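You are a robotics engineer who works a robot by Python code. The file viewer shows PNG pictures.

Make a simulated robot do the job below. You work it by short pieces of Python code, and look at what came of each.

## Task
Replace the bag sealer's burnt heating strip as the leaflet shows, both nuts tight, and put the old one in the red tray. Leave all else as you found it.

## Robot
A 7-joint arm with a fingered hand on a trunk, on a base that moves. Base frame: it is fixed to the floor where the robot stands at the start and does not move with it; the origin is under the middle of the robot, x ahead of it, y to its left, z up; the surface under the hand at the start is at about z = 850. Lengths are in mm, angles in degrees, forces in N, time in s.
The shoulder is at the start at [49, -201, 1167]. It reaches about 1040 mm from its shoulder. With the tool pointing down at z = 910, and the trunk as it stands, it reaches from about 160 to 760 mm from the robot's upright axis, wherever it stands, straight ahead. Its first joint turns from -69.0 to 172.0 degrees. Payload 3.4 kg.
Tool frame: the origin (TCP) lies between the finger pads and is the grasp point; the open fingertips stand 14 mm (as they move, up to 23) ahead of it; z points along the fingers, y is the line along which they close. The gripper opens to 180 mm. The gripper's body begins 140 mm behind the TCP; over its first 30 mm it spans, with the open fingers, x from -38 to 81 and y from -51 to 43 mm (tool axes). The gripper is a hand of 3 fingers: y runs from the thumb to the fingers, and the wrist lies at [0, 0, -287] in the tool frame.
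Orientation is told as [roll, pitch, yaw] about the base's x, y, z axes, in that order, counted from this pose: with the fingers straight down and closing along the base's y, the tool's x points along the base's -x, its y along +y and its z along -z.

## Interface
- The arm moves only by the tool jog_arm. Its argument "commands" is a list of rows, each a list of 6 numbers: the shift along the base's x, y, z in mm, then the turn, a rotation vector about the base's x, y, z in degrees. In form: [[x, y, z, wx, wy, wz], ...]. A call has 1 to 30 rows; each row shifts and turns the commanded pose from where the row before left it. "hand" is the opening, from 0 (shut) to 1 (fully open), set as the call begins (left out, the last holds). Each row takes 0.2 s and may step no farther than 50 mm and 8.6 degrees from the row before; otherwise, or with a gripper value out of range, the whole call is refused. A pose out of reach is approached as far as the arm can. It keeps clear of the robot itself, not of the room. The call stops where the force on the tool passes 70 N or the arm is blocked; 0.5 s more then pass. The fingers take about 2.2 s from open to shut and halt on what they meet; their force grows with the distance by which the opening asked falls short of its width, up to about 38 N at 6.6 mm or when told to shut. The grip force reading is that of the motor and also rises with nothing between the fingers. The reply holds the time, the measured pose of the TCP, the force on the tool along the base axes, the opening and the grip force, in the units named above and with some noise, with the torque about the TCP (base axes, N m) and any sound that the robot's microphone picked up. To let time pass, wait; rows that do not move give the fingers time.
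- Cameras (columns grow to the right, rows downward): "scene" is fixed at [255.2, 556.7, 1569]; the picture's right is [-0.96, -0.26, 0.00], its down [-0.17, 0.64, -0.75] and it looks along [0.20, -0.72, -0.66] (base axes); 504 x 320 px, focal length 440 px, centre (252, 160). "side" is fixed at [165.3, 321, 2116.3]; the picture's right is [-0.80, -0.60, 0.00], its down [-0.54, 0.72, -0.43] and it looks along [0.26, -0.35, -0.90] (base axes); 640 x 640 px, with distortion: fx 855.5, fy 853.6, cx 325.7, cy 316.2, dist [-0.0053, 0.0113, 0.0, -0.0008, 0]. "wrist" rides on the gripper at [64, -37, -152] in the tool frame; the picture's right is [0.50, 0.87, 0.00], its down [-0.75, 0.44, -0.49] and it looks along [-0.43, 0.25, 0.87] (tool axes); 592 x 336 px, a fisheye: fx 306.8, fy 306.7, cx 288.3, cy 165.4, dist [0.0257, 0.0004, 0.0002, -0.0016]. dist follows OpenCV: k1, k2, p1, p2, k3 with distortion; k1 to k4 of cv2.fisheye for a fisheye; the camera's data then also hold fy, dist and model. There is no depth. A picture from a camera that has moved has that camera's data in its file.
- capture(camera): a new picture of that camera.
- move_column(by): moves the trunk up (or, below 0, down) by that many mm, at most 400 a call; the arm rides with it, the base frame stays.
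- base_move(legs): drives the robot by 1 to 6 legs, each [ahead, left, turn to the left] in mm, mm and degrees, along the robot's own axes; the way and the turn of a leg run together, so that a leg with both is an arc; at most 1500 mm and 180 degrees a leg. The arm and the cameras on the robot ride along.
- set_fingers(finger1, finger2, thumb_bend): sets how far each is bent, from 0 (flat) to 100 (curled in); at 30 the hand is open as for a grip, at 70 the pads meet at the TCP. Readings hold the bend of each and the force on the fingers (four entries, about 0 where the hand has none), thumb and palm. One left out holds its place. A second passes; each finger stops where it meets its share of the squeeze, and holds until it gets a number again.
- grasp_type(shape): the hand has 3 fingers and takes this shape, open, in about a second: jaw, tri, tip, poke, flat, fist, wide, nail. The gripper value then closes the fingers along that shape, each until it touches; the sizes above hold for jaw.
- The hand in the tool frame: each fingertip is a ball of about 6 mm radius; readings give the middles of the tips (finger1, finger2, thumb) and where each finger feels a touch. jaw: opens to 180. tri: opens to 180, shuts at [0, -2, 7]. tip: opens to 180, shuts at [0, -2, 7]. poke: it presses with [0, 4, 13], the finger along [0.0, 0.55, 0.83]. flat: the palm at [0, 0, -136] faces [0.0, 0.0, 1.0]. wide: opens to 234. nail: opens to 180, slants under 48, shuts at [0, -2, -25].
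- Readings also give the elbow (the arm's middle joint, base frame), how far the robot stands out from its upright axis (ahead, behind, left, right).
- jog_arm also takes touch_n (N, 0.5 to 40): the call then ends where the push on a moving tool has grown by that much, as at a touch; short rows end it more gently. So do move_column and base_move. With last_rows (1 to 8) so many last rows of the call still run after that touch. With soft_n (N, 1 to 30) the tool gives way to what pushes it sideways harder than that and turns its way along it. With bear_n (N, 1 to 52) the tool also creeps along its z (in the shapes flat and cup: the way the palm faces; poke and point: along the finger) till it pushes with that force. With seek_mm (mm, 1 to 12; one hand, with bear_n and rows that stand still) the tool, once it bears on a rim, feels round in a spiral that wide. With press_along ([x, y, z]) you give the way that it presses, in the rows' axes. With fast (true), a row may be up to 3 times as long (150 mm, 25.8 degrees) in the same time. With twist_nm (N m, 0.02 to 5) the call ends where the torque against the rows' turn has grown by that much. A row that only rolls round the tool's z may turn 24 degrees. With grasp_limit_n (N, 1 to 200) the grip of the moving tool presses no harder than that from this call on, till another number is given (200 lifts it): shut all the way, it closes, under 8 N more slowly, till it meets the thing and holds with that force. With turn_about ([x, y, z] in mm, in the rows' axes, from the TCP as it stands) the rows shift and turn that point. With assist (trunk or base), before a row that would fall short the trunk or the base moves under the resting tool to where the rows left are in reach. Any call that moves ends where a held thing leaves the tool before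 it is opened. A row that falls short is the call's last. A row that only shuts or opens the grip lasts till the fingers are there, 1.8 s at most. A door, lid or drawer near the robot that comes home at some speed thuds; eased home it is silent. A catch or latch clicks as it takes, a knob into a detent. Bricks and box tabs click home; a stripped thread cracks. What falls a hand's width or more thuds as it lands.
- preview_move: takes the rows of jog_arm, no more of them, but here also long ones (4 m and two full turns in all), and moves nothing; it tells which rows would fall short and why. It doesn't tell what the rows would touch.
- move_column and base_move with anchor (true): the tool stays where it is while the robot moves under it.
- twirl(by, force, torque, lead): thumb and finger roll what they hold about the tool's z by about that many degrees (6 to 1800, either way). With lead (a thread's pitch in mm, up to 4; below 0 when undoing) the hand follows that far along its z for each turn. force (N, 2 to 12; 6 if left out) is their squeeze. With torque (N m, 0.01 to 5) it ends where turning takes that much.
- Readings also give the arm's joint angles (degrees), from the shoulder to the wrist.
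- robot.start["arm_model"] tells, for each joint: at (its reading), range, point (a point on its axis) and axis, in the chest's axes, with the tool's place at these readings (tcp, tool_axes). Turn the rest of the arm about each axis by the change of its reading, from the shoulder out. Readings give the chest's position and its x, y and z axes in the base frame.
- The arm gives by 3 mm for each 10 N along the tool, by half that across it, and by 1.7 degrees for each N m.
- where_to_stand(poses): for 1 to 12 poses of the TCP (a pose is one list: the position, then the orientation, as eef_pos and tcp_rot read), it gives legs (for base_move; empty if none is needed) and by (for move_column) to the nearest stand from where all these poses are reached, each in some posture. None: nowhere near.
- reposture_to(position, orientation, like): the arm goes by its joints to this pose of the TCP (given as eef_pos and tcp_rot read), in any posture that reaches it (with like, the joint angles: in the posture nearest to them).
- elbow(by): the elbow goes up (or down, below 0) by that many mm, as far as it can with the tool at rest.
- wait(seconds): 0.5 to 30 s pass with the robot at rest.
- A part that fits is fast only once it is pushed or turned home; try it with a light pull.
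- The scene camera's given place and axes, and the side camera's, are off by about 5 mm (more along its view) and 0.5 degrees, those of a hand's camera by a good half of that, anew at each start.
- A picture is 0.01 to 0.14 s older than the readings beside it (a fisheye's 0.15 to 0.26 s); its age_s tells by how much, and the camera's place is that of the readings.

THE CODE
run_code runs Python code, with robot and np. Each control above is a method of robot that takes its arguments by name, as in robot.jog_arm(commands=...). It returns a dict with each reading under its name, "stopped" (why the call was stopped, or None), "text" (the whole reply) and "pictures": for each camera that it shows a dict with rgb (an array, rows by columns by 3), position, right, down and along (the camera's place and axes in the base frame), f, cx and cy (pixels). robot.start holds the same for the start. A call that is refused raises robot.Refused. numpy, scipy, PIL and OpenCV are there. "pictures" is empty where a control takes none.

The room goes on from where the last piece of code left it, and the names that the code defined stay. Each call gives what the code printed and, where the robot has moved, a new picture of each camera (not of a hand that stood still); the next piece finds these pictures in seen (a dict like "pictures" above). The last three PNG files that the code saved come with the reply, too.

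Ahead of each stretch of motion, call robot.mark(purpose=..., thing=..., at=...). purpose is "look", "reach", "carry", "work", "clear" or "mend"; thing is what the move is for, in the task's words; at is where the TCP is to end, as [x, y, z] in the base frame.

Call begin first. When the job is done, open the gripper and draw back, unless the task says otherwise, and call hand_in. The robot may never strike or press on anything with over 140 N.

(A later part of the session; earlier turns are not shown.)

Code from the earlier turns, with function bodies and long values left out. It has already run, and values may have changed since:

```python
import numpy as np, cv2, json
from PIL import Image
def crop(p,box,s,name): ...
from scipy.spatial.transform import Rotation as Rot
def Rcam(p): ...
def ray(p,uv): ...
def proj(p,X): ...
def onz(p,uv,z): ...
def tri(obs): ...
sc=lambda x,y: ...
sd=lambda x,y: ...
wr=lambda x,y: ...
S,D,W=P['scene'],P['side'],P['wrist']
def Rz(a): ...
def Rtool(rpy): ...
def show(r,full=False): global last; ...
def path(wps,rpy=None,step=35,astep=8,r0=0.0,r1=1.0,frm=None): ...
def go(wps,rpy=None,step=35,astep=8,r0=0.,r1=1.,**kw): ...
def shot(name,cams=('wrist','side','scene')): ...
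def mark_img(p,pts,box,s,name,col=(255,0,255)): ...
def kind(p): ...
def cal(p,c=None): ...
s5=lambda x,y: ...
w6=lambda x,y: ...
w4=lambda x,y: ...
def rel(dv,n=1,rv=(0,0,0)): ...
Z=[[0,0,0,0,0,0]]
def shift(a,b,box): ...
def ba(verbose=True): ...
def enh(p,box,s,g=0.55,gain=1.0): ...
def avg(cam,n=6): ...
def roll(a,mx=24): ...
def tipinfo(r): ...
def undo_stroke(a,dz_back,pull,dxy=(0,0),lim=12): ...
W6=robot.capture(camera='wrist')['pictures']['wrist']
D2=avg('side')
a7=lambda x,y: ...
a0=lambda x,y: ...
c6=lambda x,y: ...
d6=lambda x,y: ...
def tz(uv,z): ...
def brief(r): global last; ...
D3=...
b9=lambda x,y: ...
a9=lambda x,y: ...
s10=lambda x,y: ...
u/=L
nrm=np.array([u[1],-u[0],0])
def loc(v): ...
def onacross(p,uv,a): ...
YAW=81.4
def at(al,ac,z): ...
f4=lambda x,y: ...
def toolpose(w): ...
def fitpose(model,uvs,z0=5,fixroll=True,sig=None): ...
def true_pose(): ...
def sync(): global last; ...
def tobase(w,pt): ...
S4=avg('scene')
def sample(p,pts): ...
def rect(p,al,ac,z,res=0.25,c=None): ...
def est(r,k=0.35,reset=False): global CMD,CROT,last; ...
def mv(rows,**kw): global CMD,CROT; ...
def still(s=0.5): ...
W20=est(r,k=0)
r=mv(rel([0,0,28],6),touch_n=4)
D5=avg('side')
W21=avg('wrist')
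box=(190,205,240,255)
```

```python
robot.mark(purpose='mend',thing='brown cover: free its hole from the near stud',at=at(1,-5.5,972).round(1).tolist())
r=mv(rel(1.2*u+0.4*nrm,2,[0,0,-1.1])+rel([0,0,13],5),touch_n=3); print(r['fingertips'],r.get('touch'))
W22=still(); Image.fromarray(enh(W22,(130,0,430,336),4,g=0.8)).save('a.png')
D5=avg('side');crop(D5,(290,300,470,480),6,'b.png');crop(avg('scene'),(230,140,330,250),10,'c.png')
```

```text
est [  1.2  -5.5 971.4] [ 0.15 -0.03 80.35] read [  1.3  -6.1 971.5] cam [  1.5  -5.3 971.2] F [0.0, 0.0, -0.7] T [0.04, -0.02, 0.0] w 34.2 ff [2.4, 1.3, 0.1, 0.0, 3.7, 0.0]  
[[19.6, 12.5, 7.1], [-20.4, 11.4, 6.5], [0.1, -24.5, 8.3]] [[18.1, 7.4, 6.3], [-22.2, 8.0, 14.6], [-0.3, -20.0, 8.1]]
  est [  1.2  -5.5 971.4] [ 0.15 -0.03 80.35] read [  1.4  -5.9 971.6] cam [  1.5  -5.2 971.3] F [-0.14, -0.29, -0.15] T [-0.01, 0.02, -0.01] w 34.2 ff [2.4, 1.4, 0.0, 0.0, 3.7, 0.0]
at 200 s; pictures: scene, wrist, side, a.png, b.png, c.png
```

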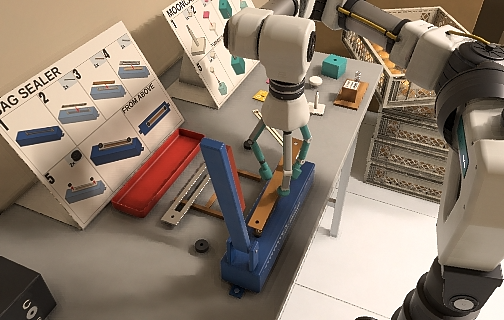

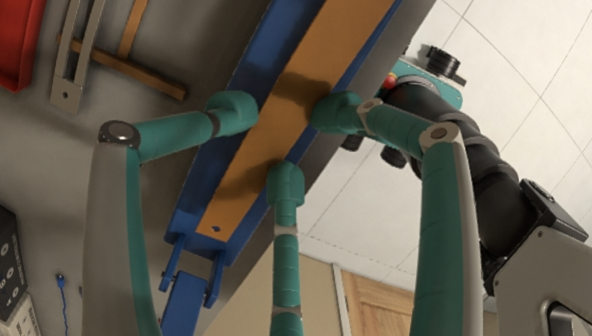

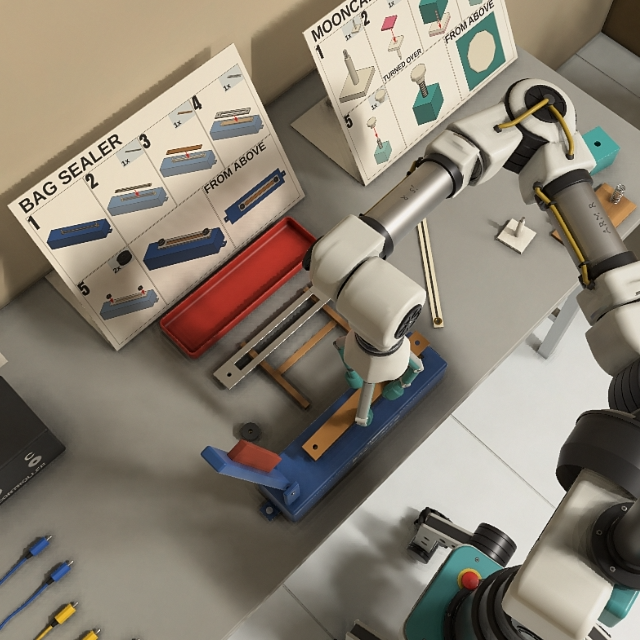

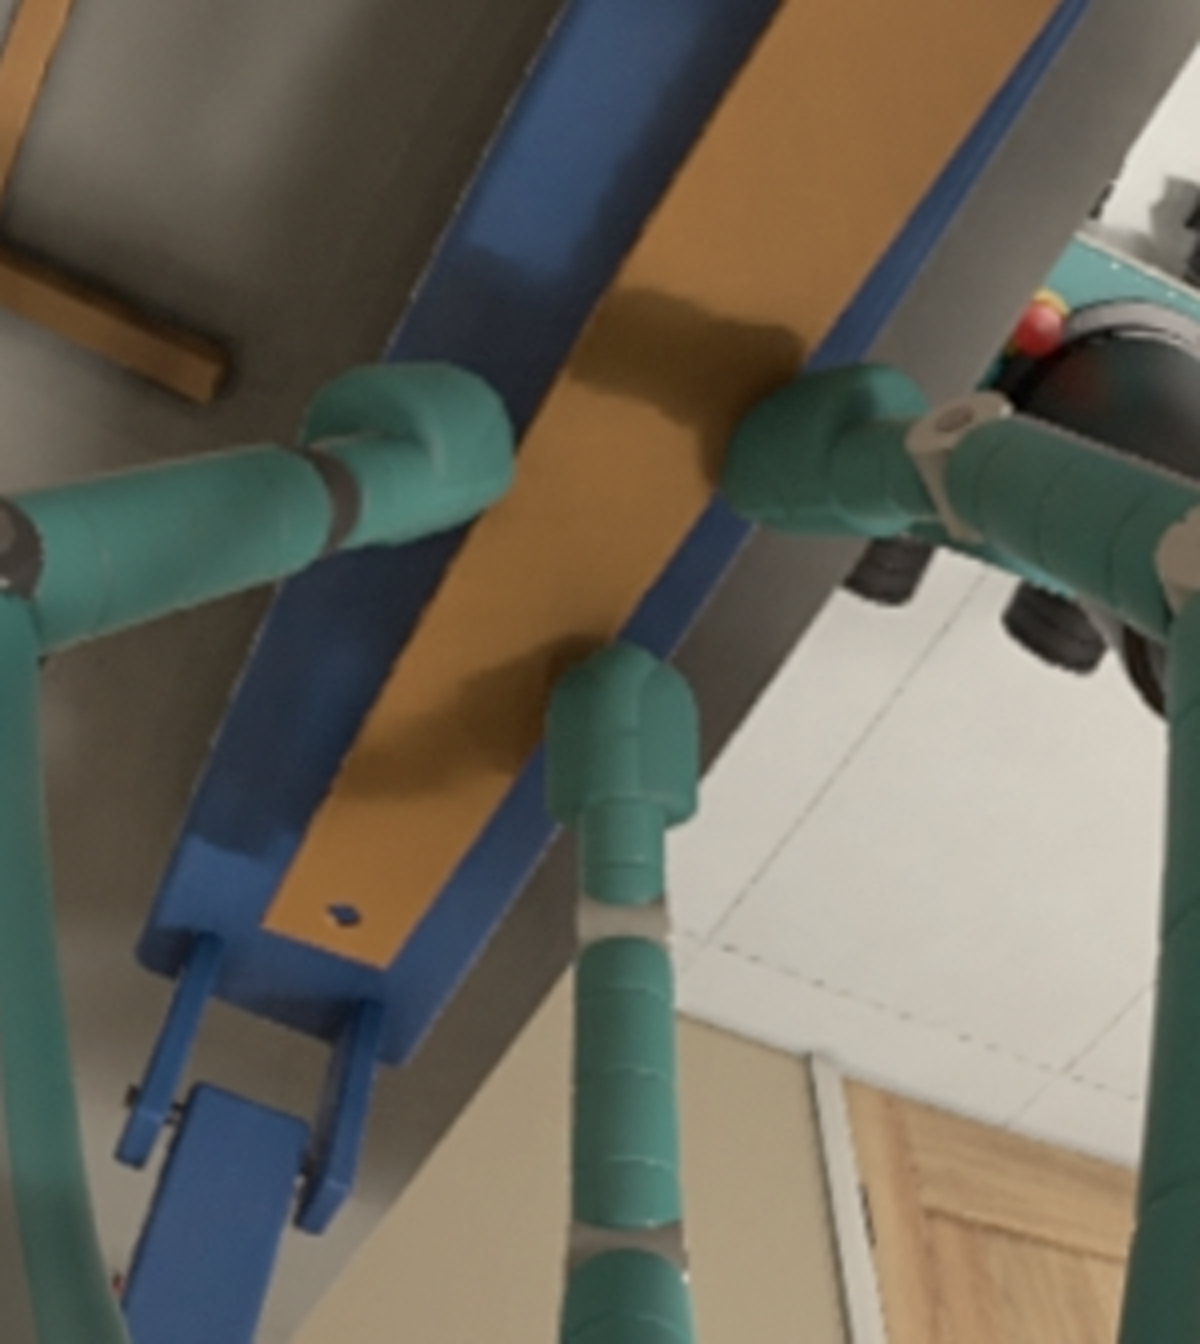

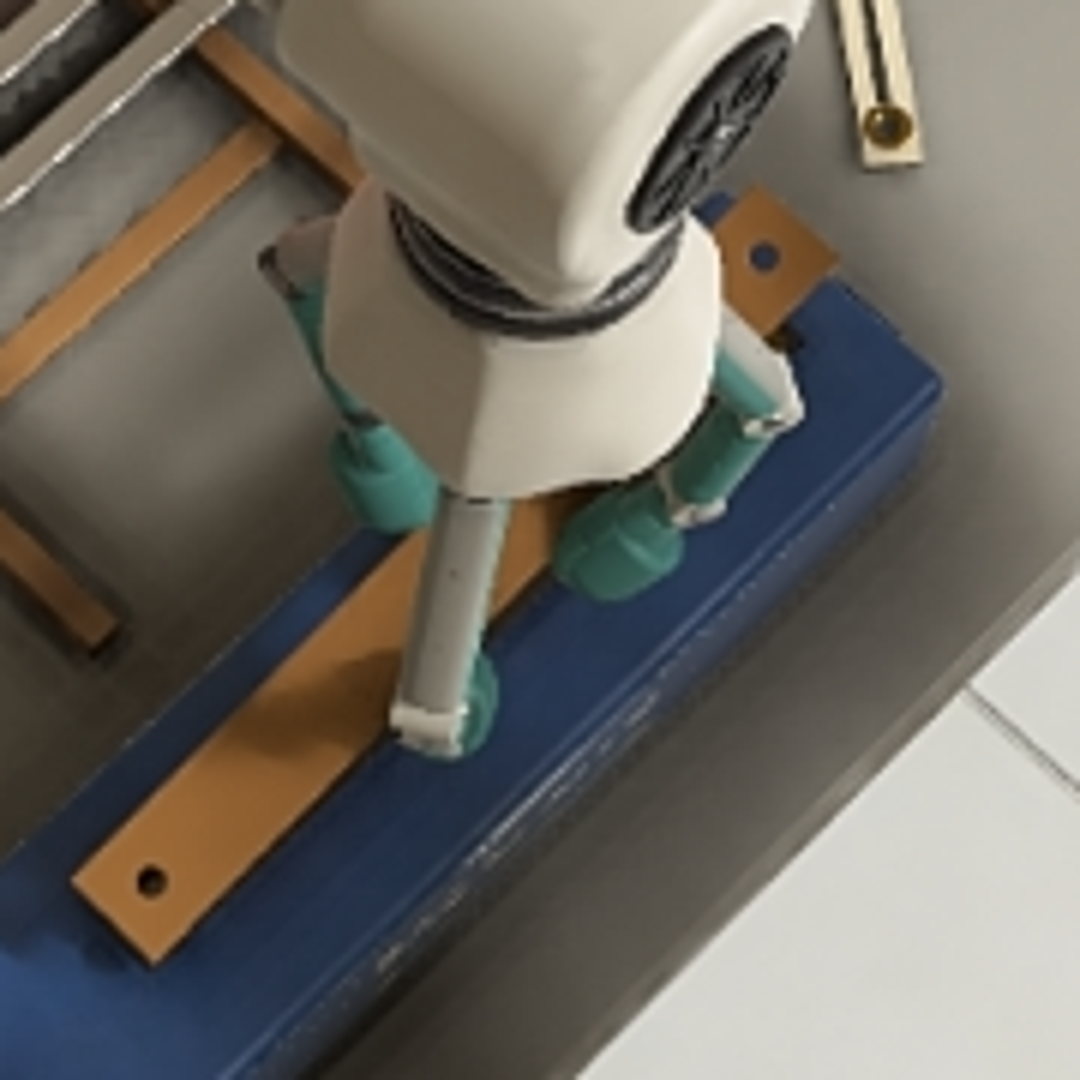

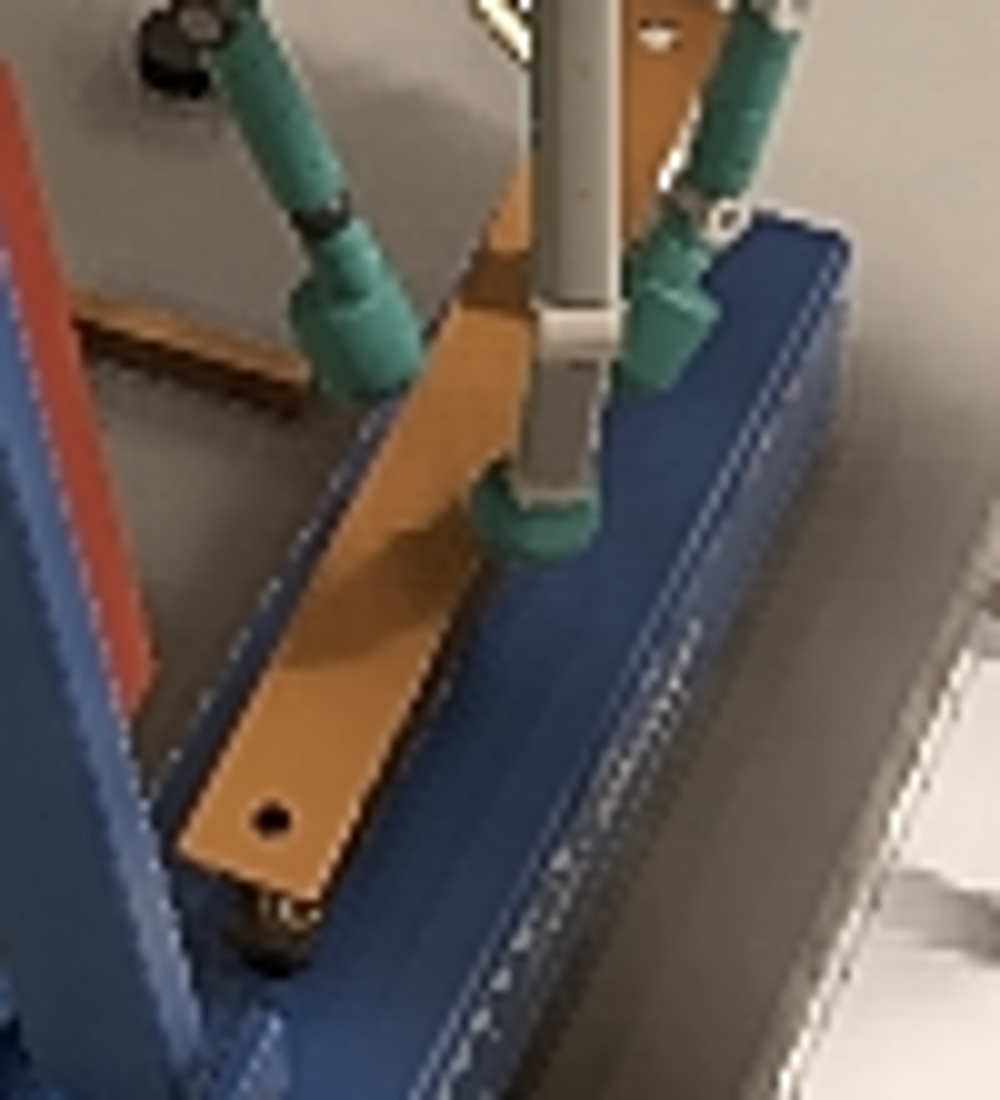

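```python
robot.mark(purpose='carry',thing='brown cover',at=at(-8,95,871).round(1).tolist())
def tilted(yaw,ax,a): return (Rot.from_rotvec(np.array(ax)*a,degrees=True)*Rz(yaw)).as_euler('xyz',degrees=True)
r=mv(path([at(0,10,976),at(-8,95,955),at(-8,95,882)],tilted(80.4,nrm,8),step=18,astep=2)); print(r.get('touch'))
r=mv(rel([0,0,-11],5),touch_n=2.5); print(r['fingertips'],r.get('touch'))
W23=still(); Image.fromarray(enh(W23,(130,0,430,336),4,g=0.8)).save('a.png')
D6=avg('side');crop(D6,(290,300,470,480),6,'b.png');crop(avg('scene'),(160,140,330,250),7,'c.png')
```

```text
est [ -8.   94.8 882. ] [ 0.16 -7.99 80.32] read [ -8.1  94.6 882. ] cam [ -8.1  94.4 882. ] F [0.1, -0.1, 0.4] T [0.01, 0.01, 0.0] w 36.0 ff [2.8, 1.3, 0.0, 0.0, 4.0, 0.1]  
[[18.0, 8.0, 8.0], [-22.5, 9.4, 13.8], [0.6, -19.9, 8.2]]
  est [ -8.2  94.6 871.2] [ 0.18 -7.98 80.25] read [ -8.4  93.5 871.5] cam [ -8.5  94.6 871.9] F [0.6, -0.5, 1.5] T [0.01, 0.03, -0.01] w 36.0 ff [2.7, 2.0, 0.1, 0.1, 4.1, 0.0]  
[[19.6, 12.5, 7.1], [-21.9, 12.3, 7.5], [-0.6, -24.3, 6.5]] [[18.3, 7.6, 6.9], [-21.0, 9.4, 12.9], [0.4, -19.6, 7.5]]
  est [ -8.2  94.6 871.2] [ 0.18 -7.98 80.25] read [ -8.2  93.7 871.1] cam [ -8.3  94.8 871.6] F [-0.34, -0.21, 2.55] T [0.03, 0.05, -0.01] w 35.9 ff [2.8, 2.7, 0.0, 0.0, 4.0, 0.1]
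at 205 s; pictures: scene, wrist, side, a.png, b.png, c.png
```

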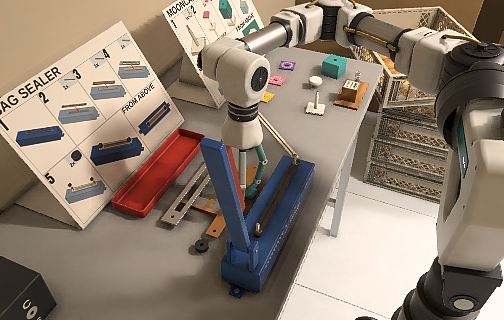

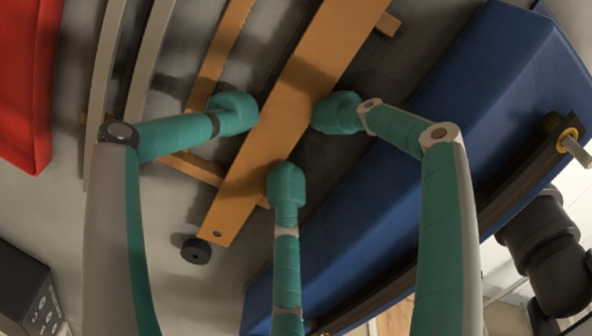

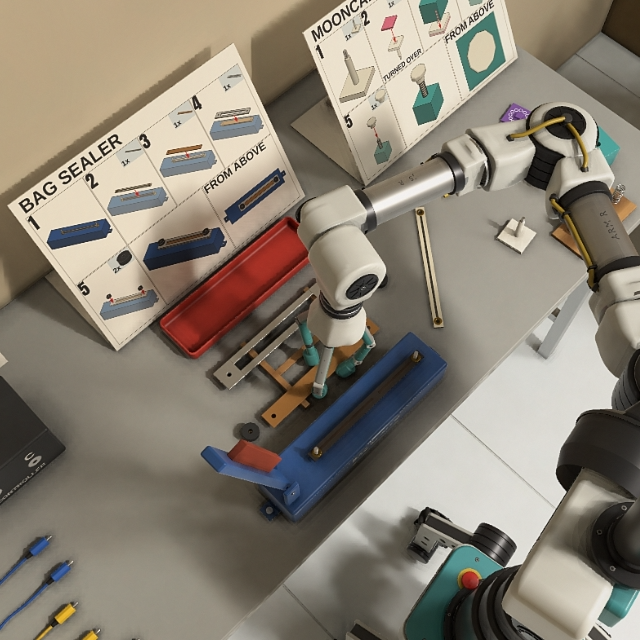

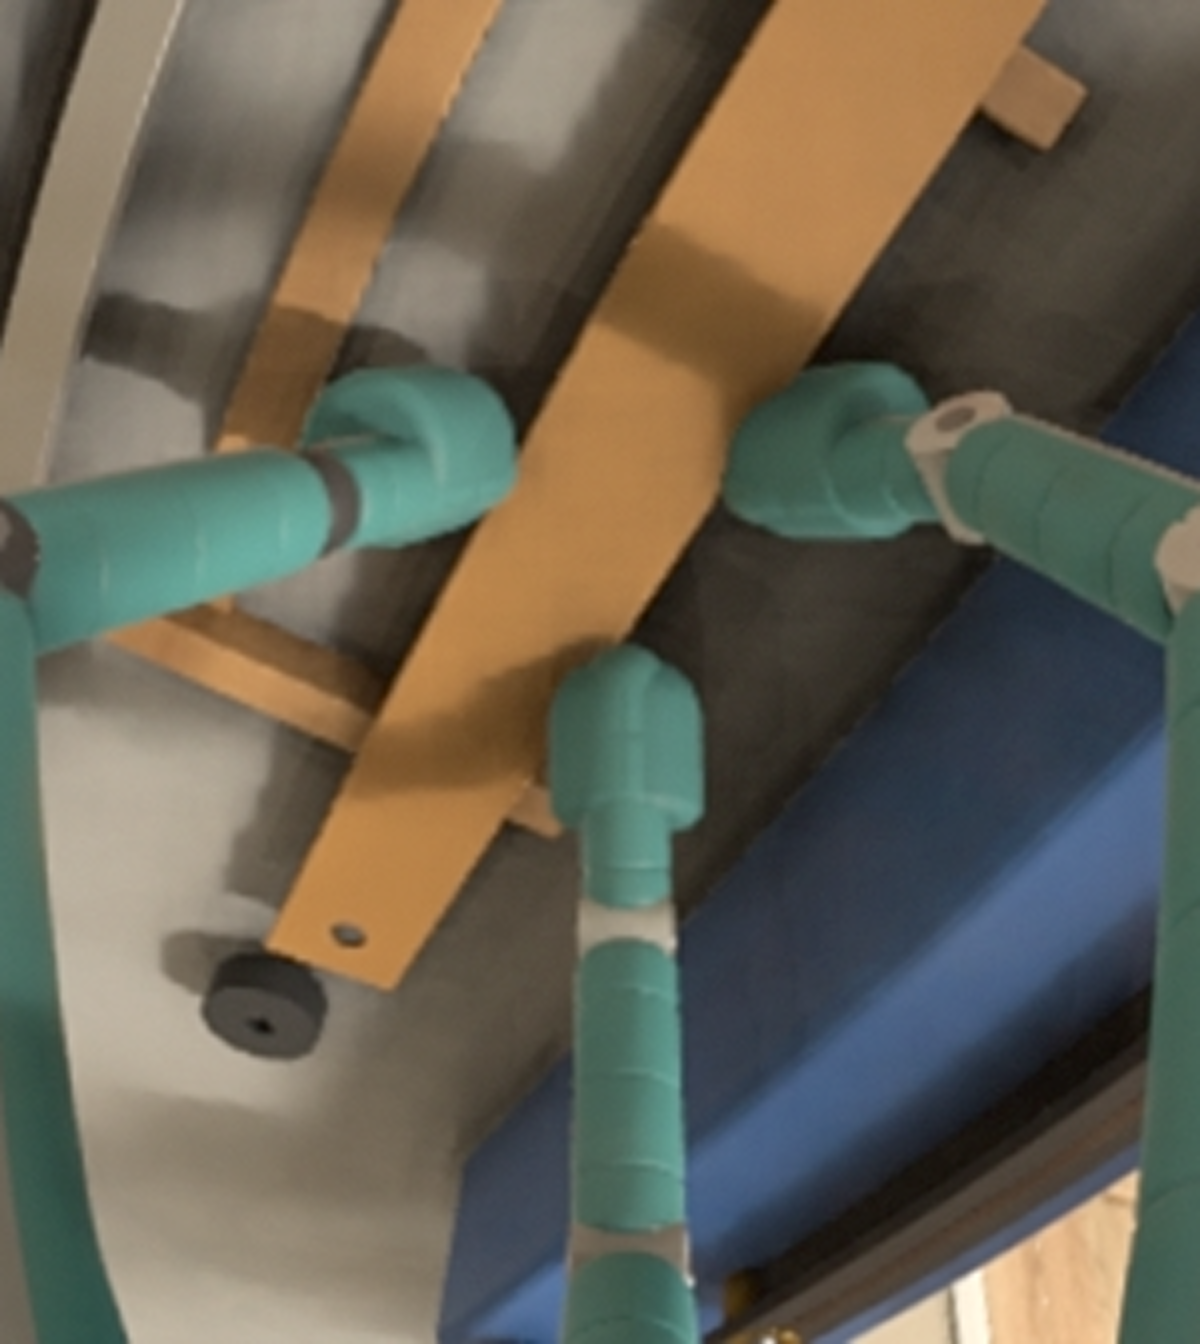

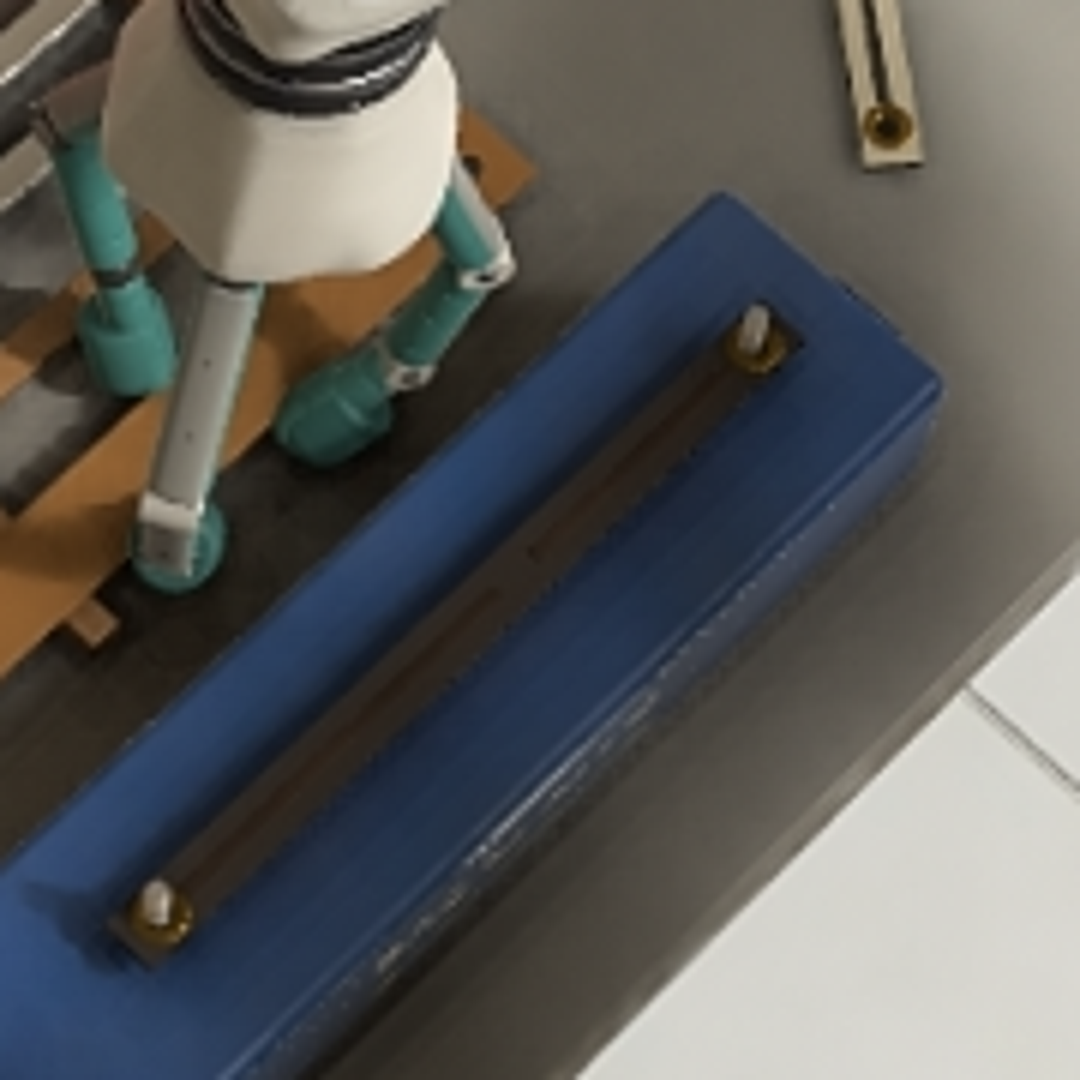

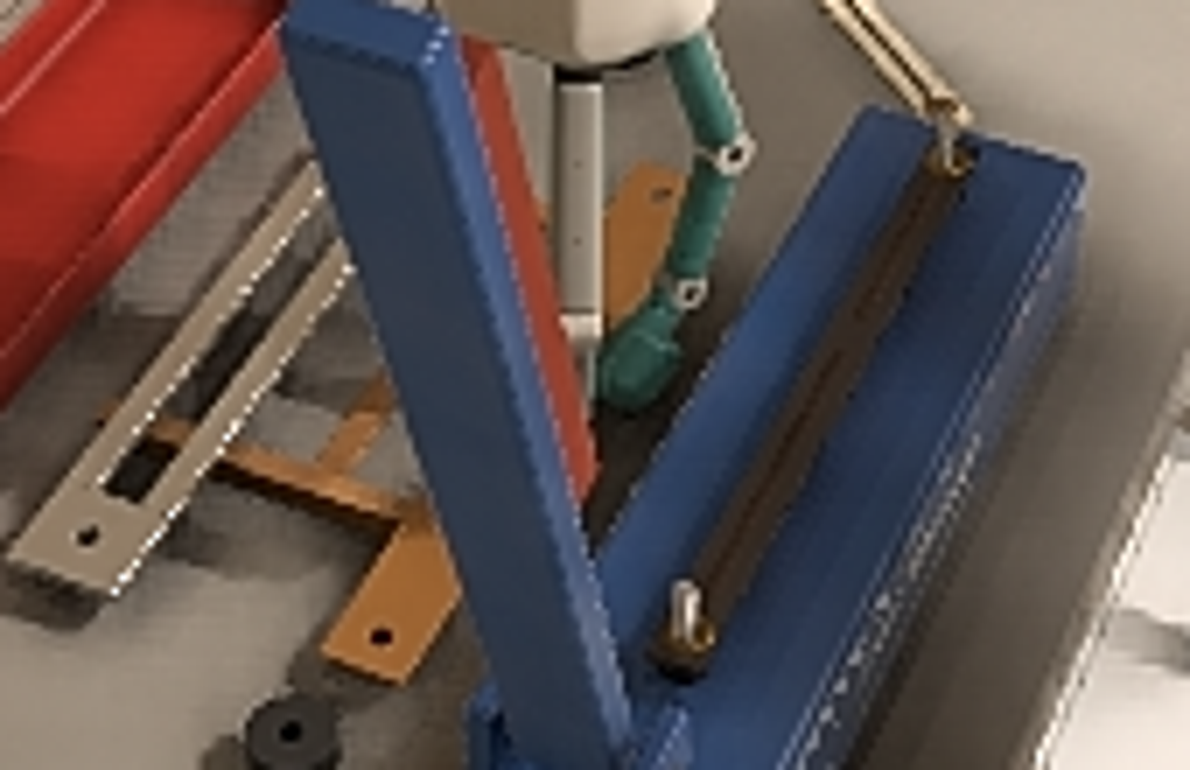

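```python
W23=avg('wrist',10)
Image.fromarray(enh(W23,(470,90,592,250),8,g=0.6,gain=1.5)).save('a.png')
Image.fromarray(enh(W23,(290,240,430,336),8,g=0.6,gain=1.5)).save('b.png')
Image.fromarray(np.hstack([enh(W6,(220,240,270,280),14,g=0.8),enh(W6,(465,140,515,180),14,g=0.8)])).save('c.png')
```

```text
at 205 s; pictures: a.png, b.png, c.png
```

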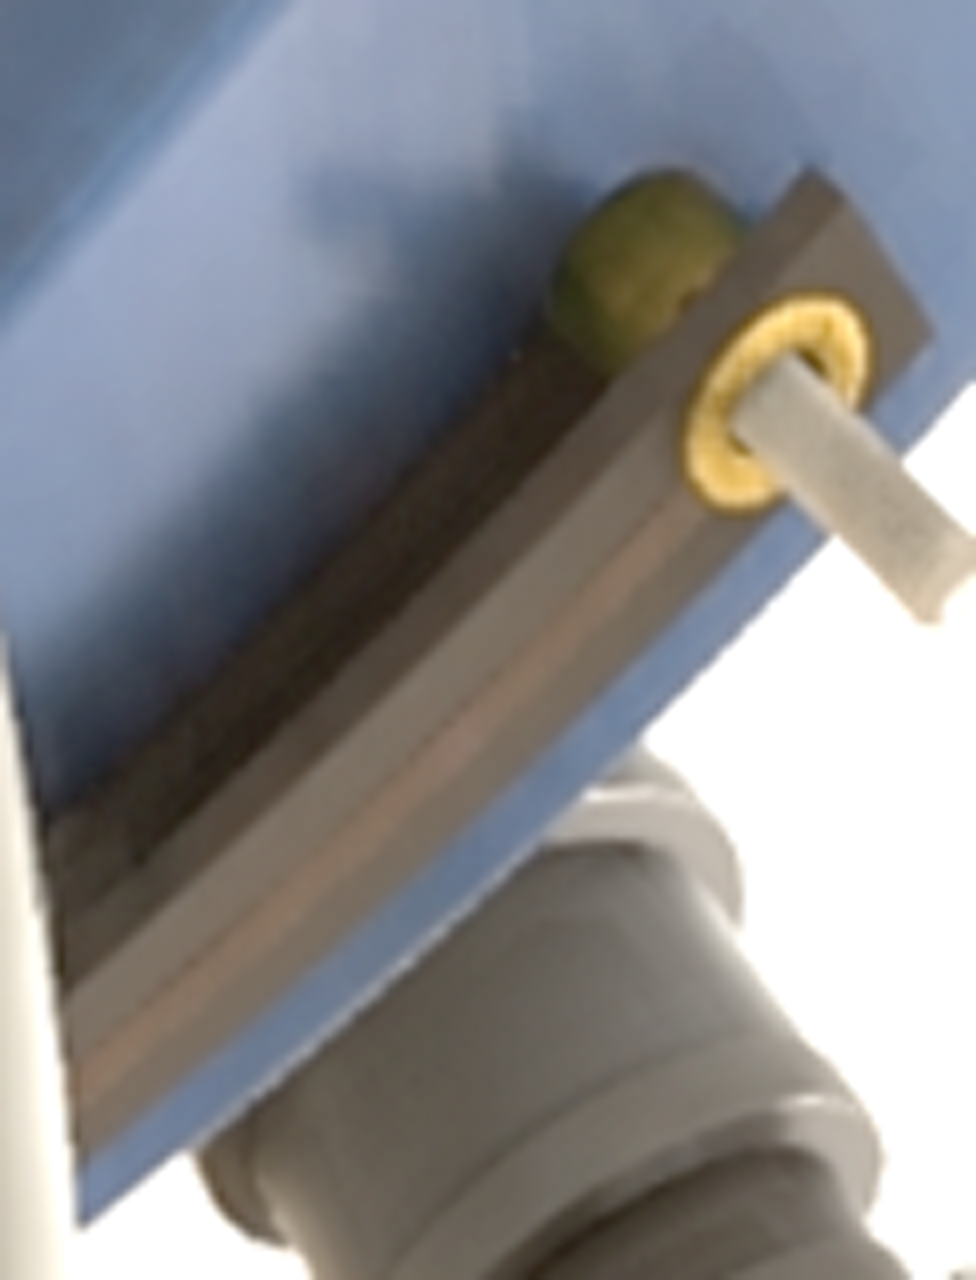

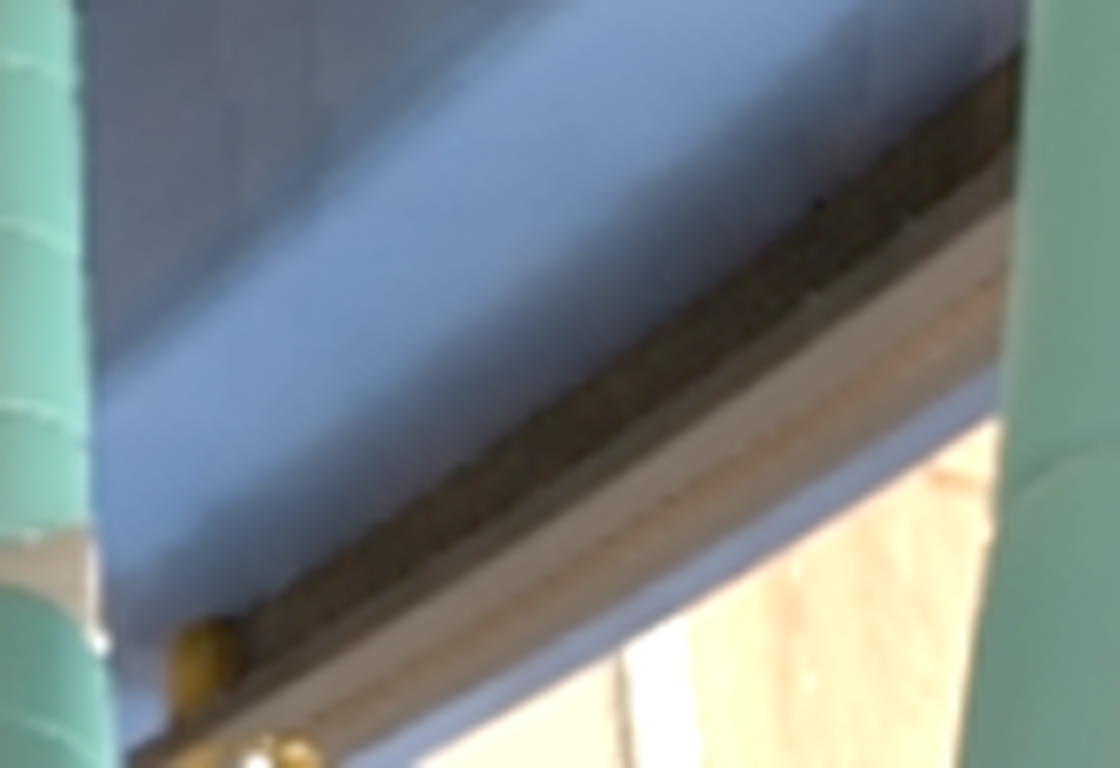

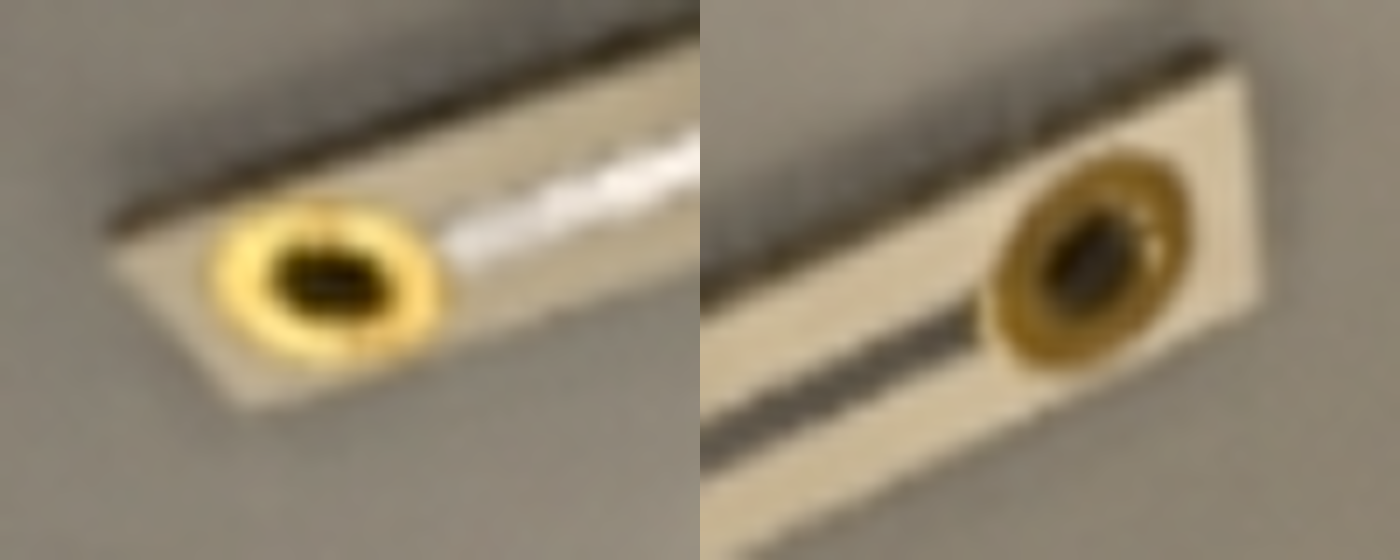

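```python
a8=lambda x,y:(x/8+470,y/8+90)
for q in [(106,925),(152,972),(760,303),(806,345)]: print('old',loc(onz(cal(D),d6(*q),922)))
print('eyelet',loc(onacross(W23,a8(777,402),0)),'corner top',loc(onacross(W23,a8(845,197),8)),'bot',loc(onacross(W23,a8(810,165),8)),'far corner',loc(onacross(W23,a8(935,330),-8)))
print('edge top',loc(onacross(W23,a8(300,765),8)),'bot',loc(onacross(W23,a8(275,735),8)),'bed foot',[loc(onacross(W23,a8(240,652),a)) for a in (3,4,5,6)])
print('stud tip',loc(onacross(W23,a8(965,595),0)),'stud width',loc(onacross(W23,a8(830,540),0)),loc(onacross(W23,a8(890,450),0)))
c14=lambda x,y:(x/14+220,y/14+240); e14=lambda x,y:((x-700)/14+465,y/14+140)
for z in (853.5,855):
    Q=[onz(cal(W6),q,z) for q in (c14(103,256),c14(240,412),e14(1243,62),e14(1268,298),c14(326,286),e14(1092,261))]
    print(z,np.round(Q,1).tolist(),'w',np.linalg.norm(Q[0]-Q[1]),np.linalg.norm(Q[2]-Q[3]),'L',np.linalg.norm(Q[0]-Q[2]),'holes',np.linalg.norm(Q[4]-Q[5]))
    print('   side',onz(cal(D),sd(921,88),z),onz(cal(D),d6(887,126),z))
Dt=D3
crop(D2,(140,200,340,380),6,'a.png'); crop(S4,(100,115,220,230),9,'b.png')
```

```text
old [115.3   7.2 922. ]
old [115.6  -8.8 922. ]
old [-114.9    6.2  922. ]
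old [-114.6   -9.7  922. ]
eyelet [-105.7    0.   923.5] corner top [-116.1    8.   923.6] bot [-116.3    8.   920.2] far corner [-116.4   -8.   923. ]
edge top [-70.5   8.  922.7] bot [-70.3   8.  919.7] bed foot [array([-70.5,   3. , 908.7]), array([-70.7,   4. , 909.6]), array([-70.9,   5. , 910.4]), array([-71. ,   6. , 911.3])]
stud tip [-105.6    0.   941.6] stud width [-102.2   -0.   932.7] [-108.3   -0.   931.6]
853.5 [[368.4, -254.9, 853.5], [356.7, -264.9, 853.5], [523.9, -430.2, 853.5], [512.0, -441.3, 853.5], [369.7, -268.1, 853.5], [510.6, -427.2, 853.5]] w 15.39032670605166 16.22418629846078 L 234.3315497337752 holes 212.56151047076833
   side [ 512.4  -426.58  853.5 ] [ 373.  -269.   853.5]
855 [[370.1, -254.9, 855.0], [358.5, -264.8, 855.0], [524.2, -428.6, 855.0], [512.5, -439.6, 855.0], [371.4, -267.9, 855.0], [511.1, -425.7, 855.0]] w 15.255932775066467 16.08251080220062 L 232.28528140405933 holes 210.7053460426874
   side [ 511.99 -425.69  855.  ] [ 372.76 -268.29  855.  ]
at 205 s; pictures: a.png, b.png
```

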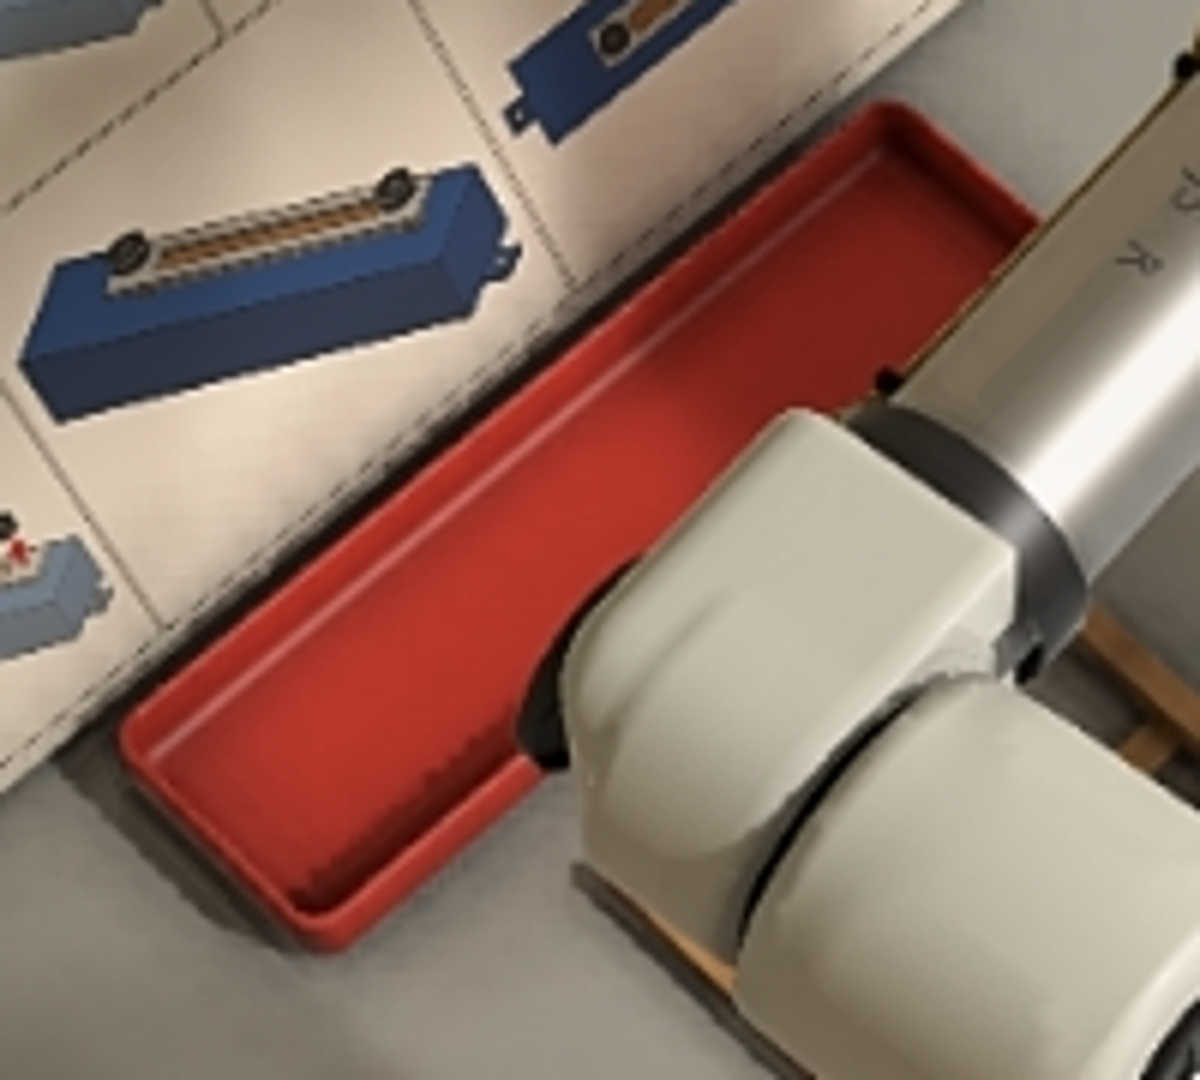

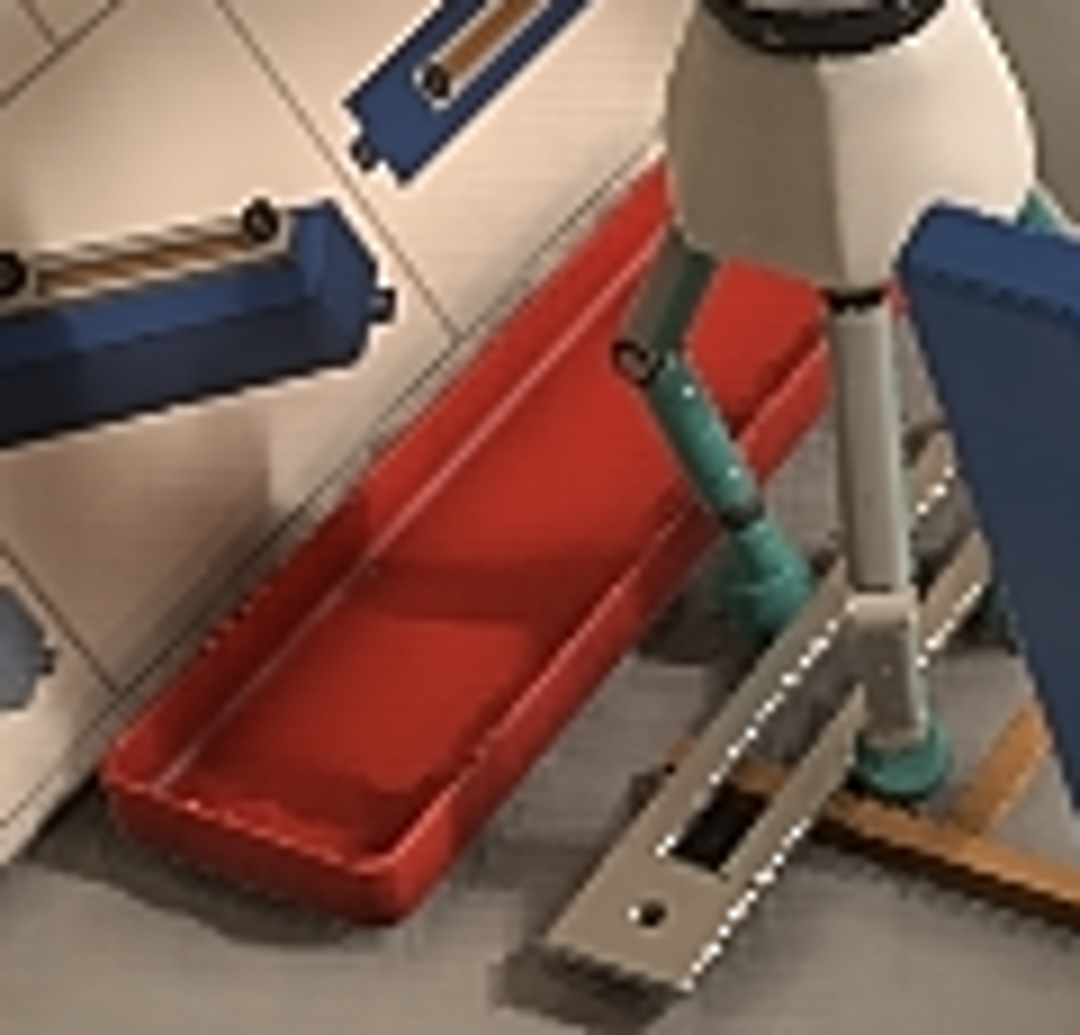

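```python
t6=lambda x,y:(x/6+140,y/6+200); t9=lambda x,y:(x/9+100,y/9+115)
for a,b in [((122,742),(105,778)),((322,925),(385,878))]:
    Q,e=tri([(cal(D),t6(*a)),(cal(S),t9(*b))]); print('tray rim',Q,loc(Q),e)
print(loc(onz(cal(D),t6(885,102),Q[2])),loc(onz(cal(D),(321,245),Q[2])))
Q,e=tri([(cal(D),t6(150,757)),(cal(S),t9(160,788))]); print('floor',loc(Q),e)
print('leaflet',loc(tri([(cal(D),(117.5,350.5)),(cal(S),(83,229.5))])[0]),loc(tri([(cal(D),(233.5,43)),(cal(S),(121.5,20.7))])[0]))
robot.mark(purpose='clear',thing='brown cover',at=at(-10,95,900).round(1).tolist())
r=mv([[0,0,0.4,0,0,0]]+Z*2,hand=0.28)
G=at(0,-4.2,928.0)
robot.mark(purpose='reach',thing='burnt heating strip',at=G.round(1).tolist())
r=mv(path([at(-10,95,910),at(-5,70,955),at(0,-4.2,960),at(0,-4.2,940)],[0,0,YAW],step=26,r0=0.15,r1=0.8))
r=mv(path([G],step=7),hand=0.22,touch_n=4); W24=still()
Image.fromarray(enh(W24,(130,0,430,336),4,g=0.7,gain=1.3)).save('a.png')
```

```text
tray rim [723.72   8.38 874.6 ] [122.1 337.8 874.6] [0.3, 0.3]
tray rim [648.16  15.71 868.78] [118.  262.  868.8] [0.4, 0.4]
[-163.2  341.6  868.8] [-164.7  262.   868.8]
floor [118.2 328.1 871.9] [2.0, 2.0]
leaflet [197.3 360.2 852.5] [-220.4  506.4 1115.5]
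  est [ -7.9  94.4 871.8] [ 0.2  -8.   80.21] read [ -7.7  93.8 872.2] cam [ -7.   94.3 871.8] F [0.07, 0.02, -0.27] T [0.0, 0.04, 0.01] w 49.0 ff [0.0, 0.0, 0.0, 0.1, 0.0, 0.0]  
  est [ -0.   -4.3 939.8] [-0.05  0.05 81.47] read [ -0.9  -4.5 939.1] cam [  0.8  -4.2 939.8] F [-0.5, -0.3, 0.5] T [0.02, -0.02, 0.01] w 49.3 ff [0.0, 0.0, 0.1, 0.0, 0.0, 0.0]  
  est [  0.   -3.9 928.2] [-0.08  0.08 81.51] read [  0.1  -3.5 928.5] cam [  0.1  -3.  928.6] F [-0.8, 0.1, 0.1] T [0.01, 0.01, 0.02] w 40.9 ff [0.1, 0.1, 0.0, 0.0, 0.0, 0.1]  
  est [  0.   -3.9 928.2] [-0.08  0.08 81.51] read [  0.1  -3.5 928.5] cam [  0.1  -3.  928.7] F [-0.21, 0.29, 0.16] T [0.02, 0.03, 0.03] w 41.0 ff [0.1, 0.0, 0.0, 0.0, 0.1, 0.1]
at 211 s; pictures: scene, wrist, side, a.png
```

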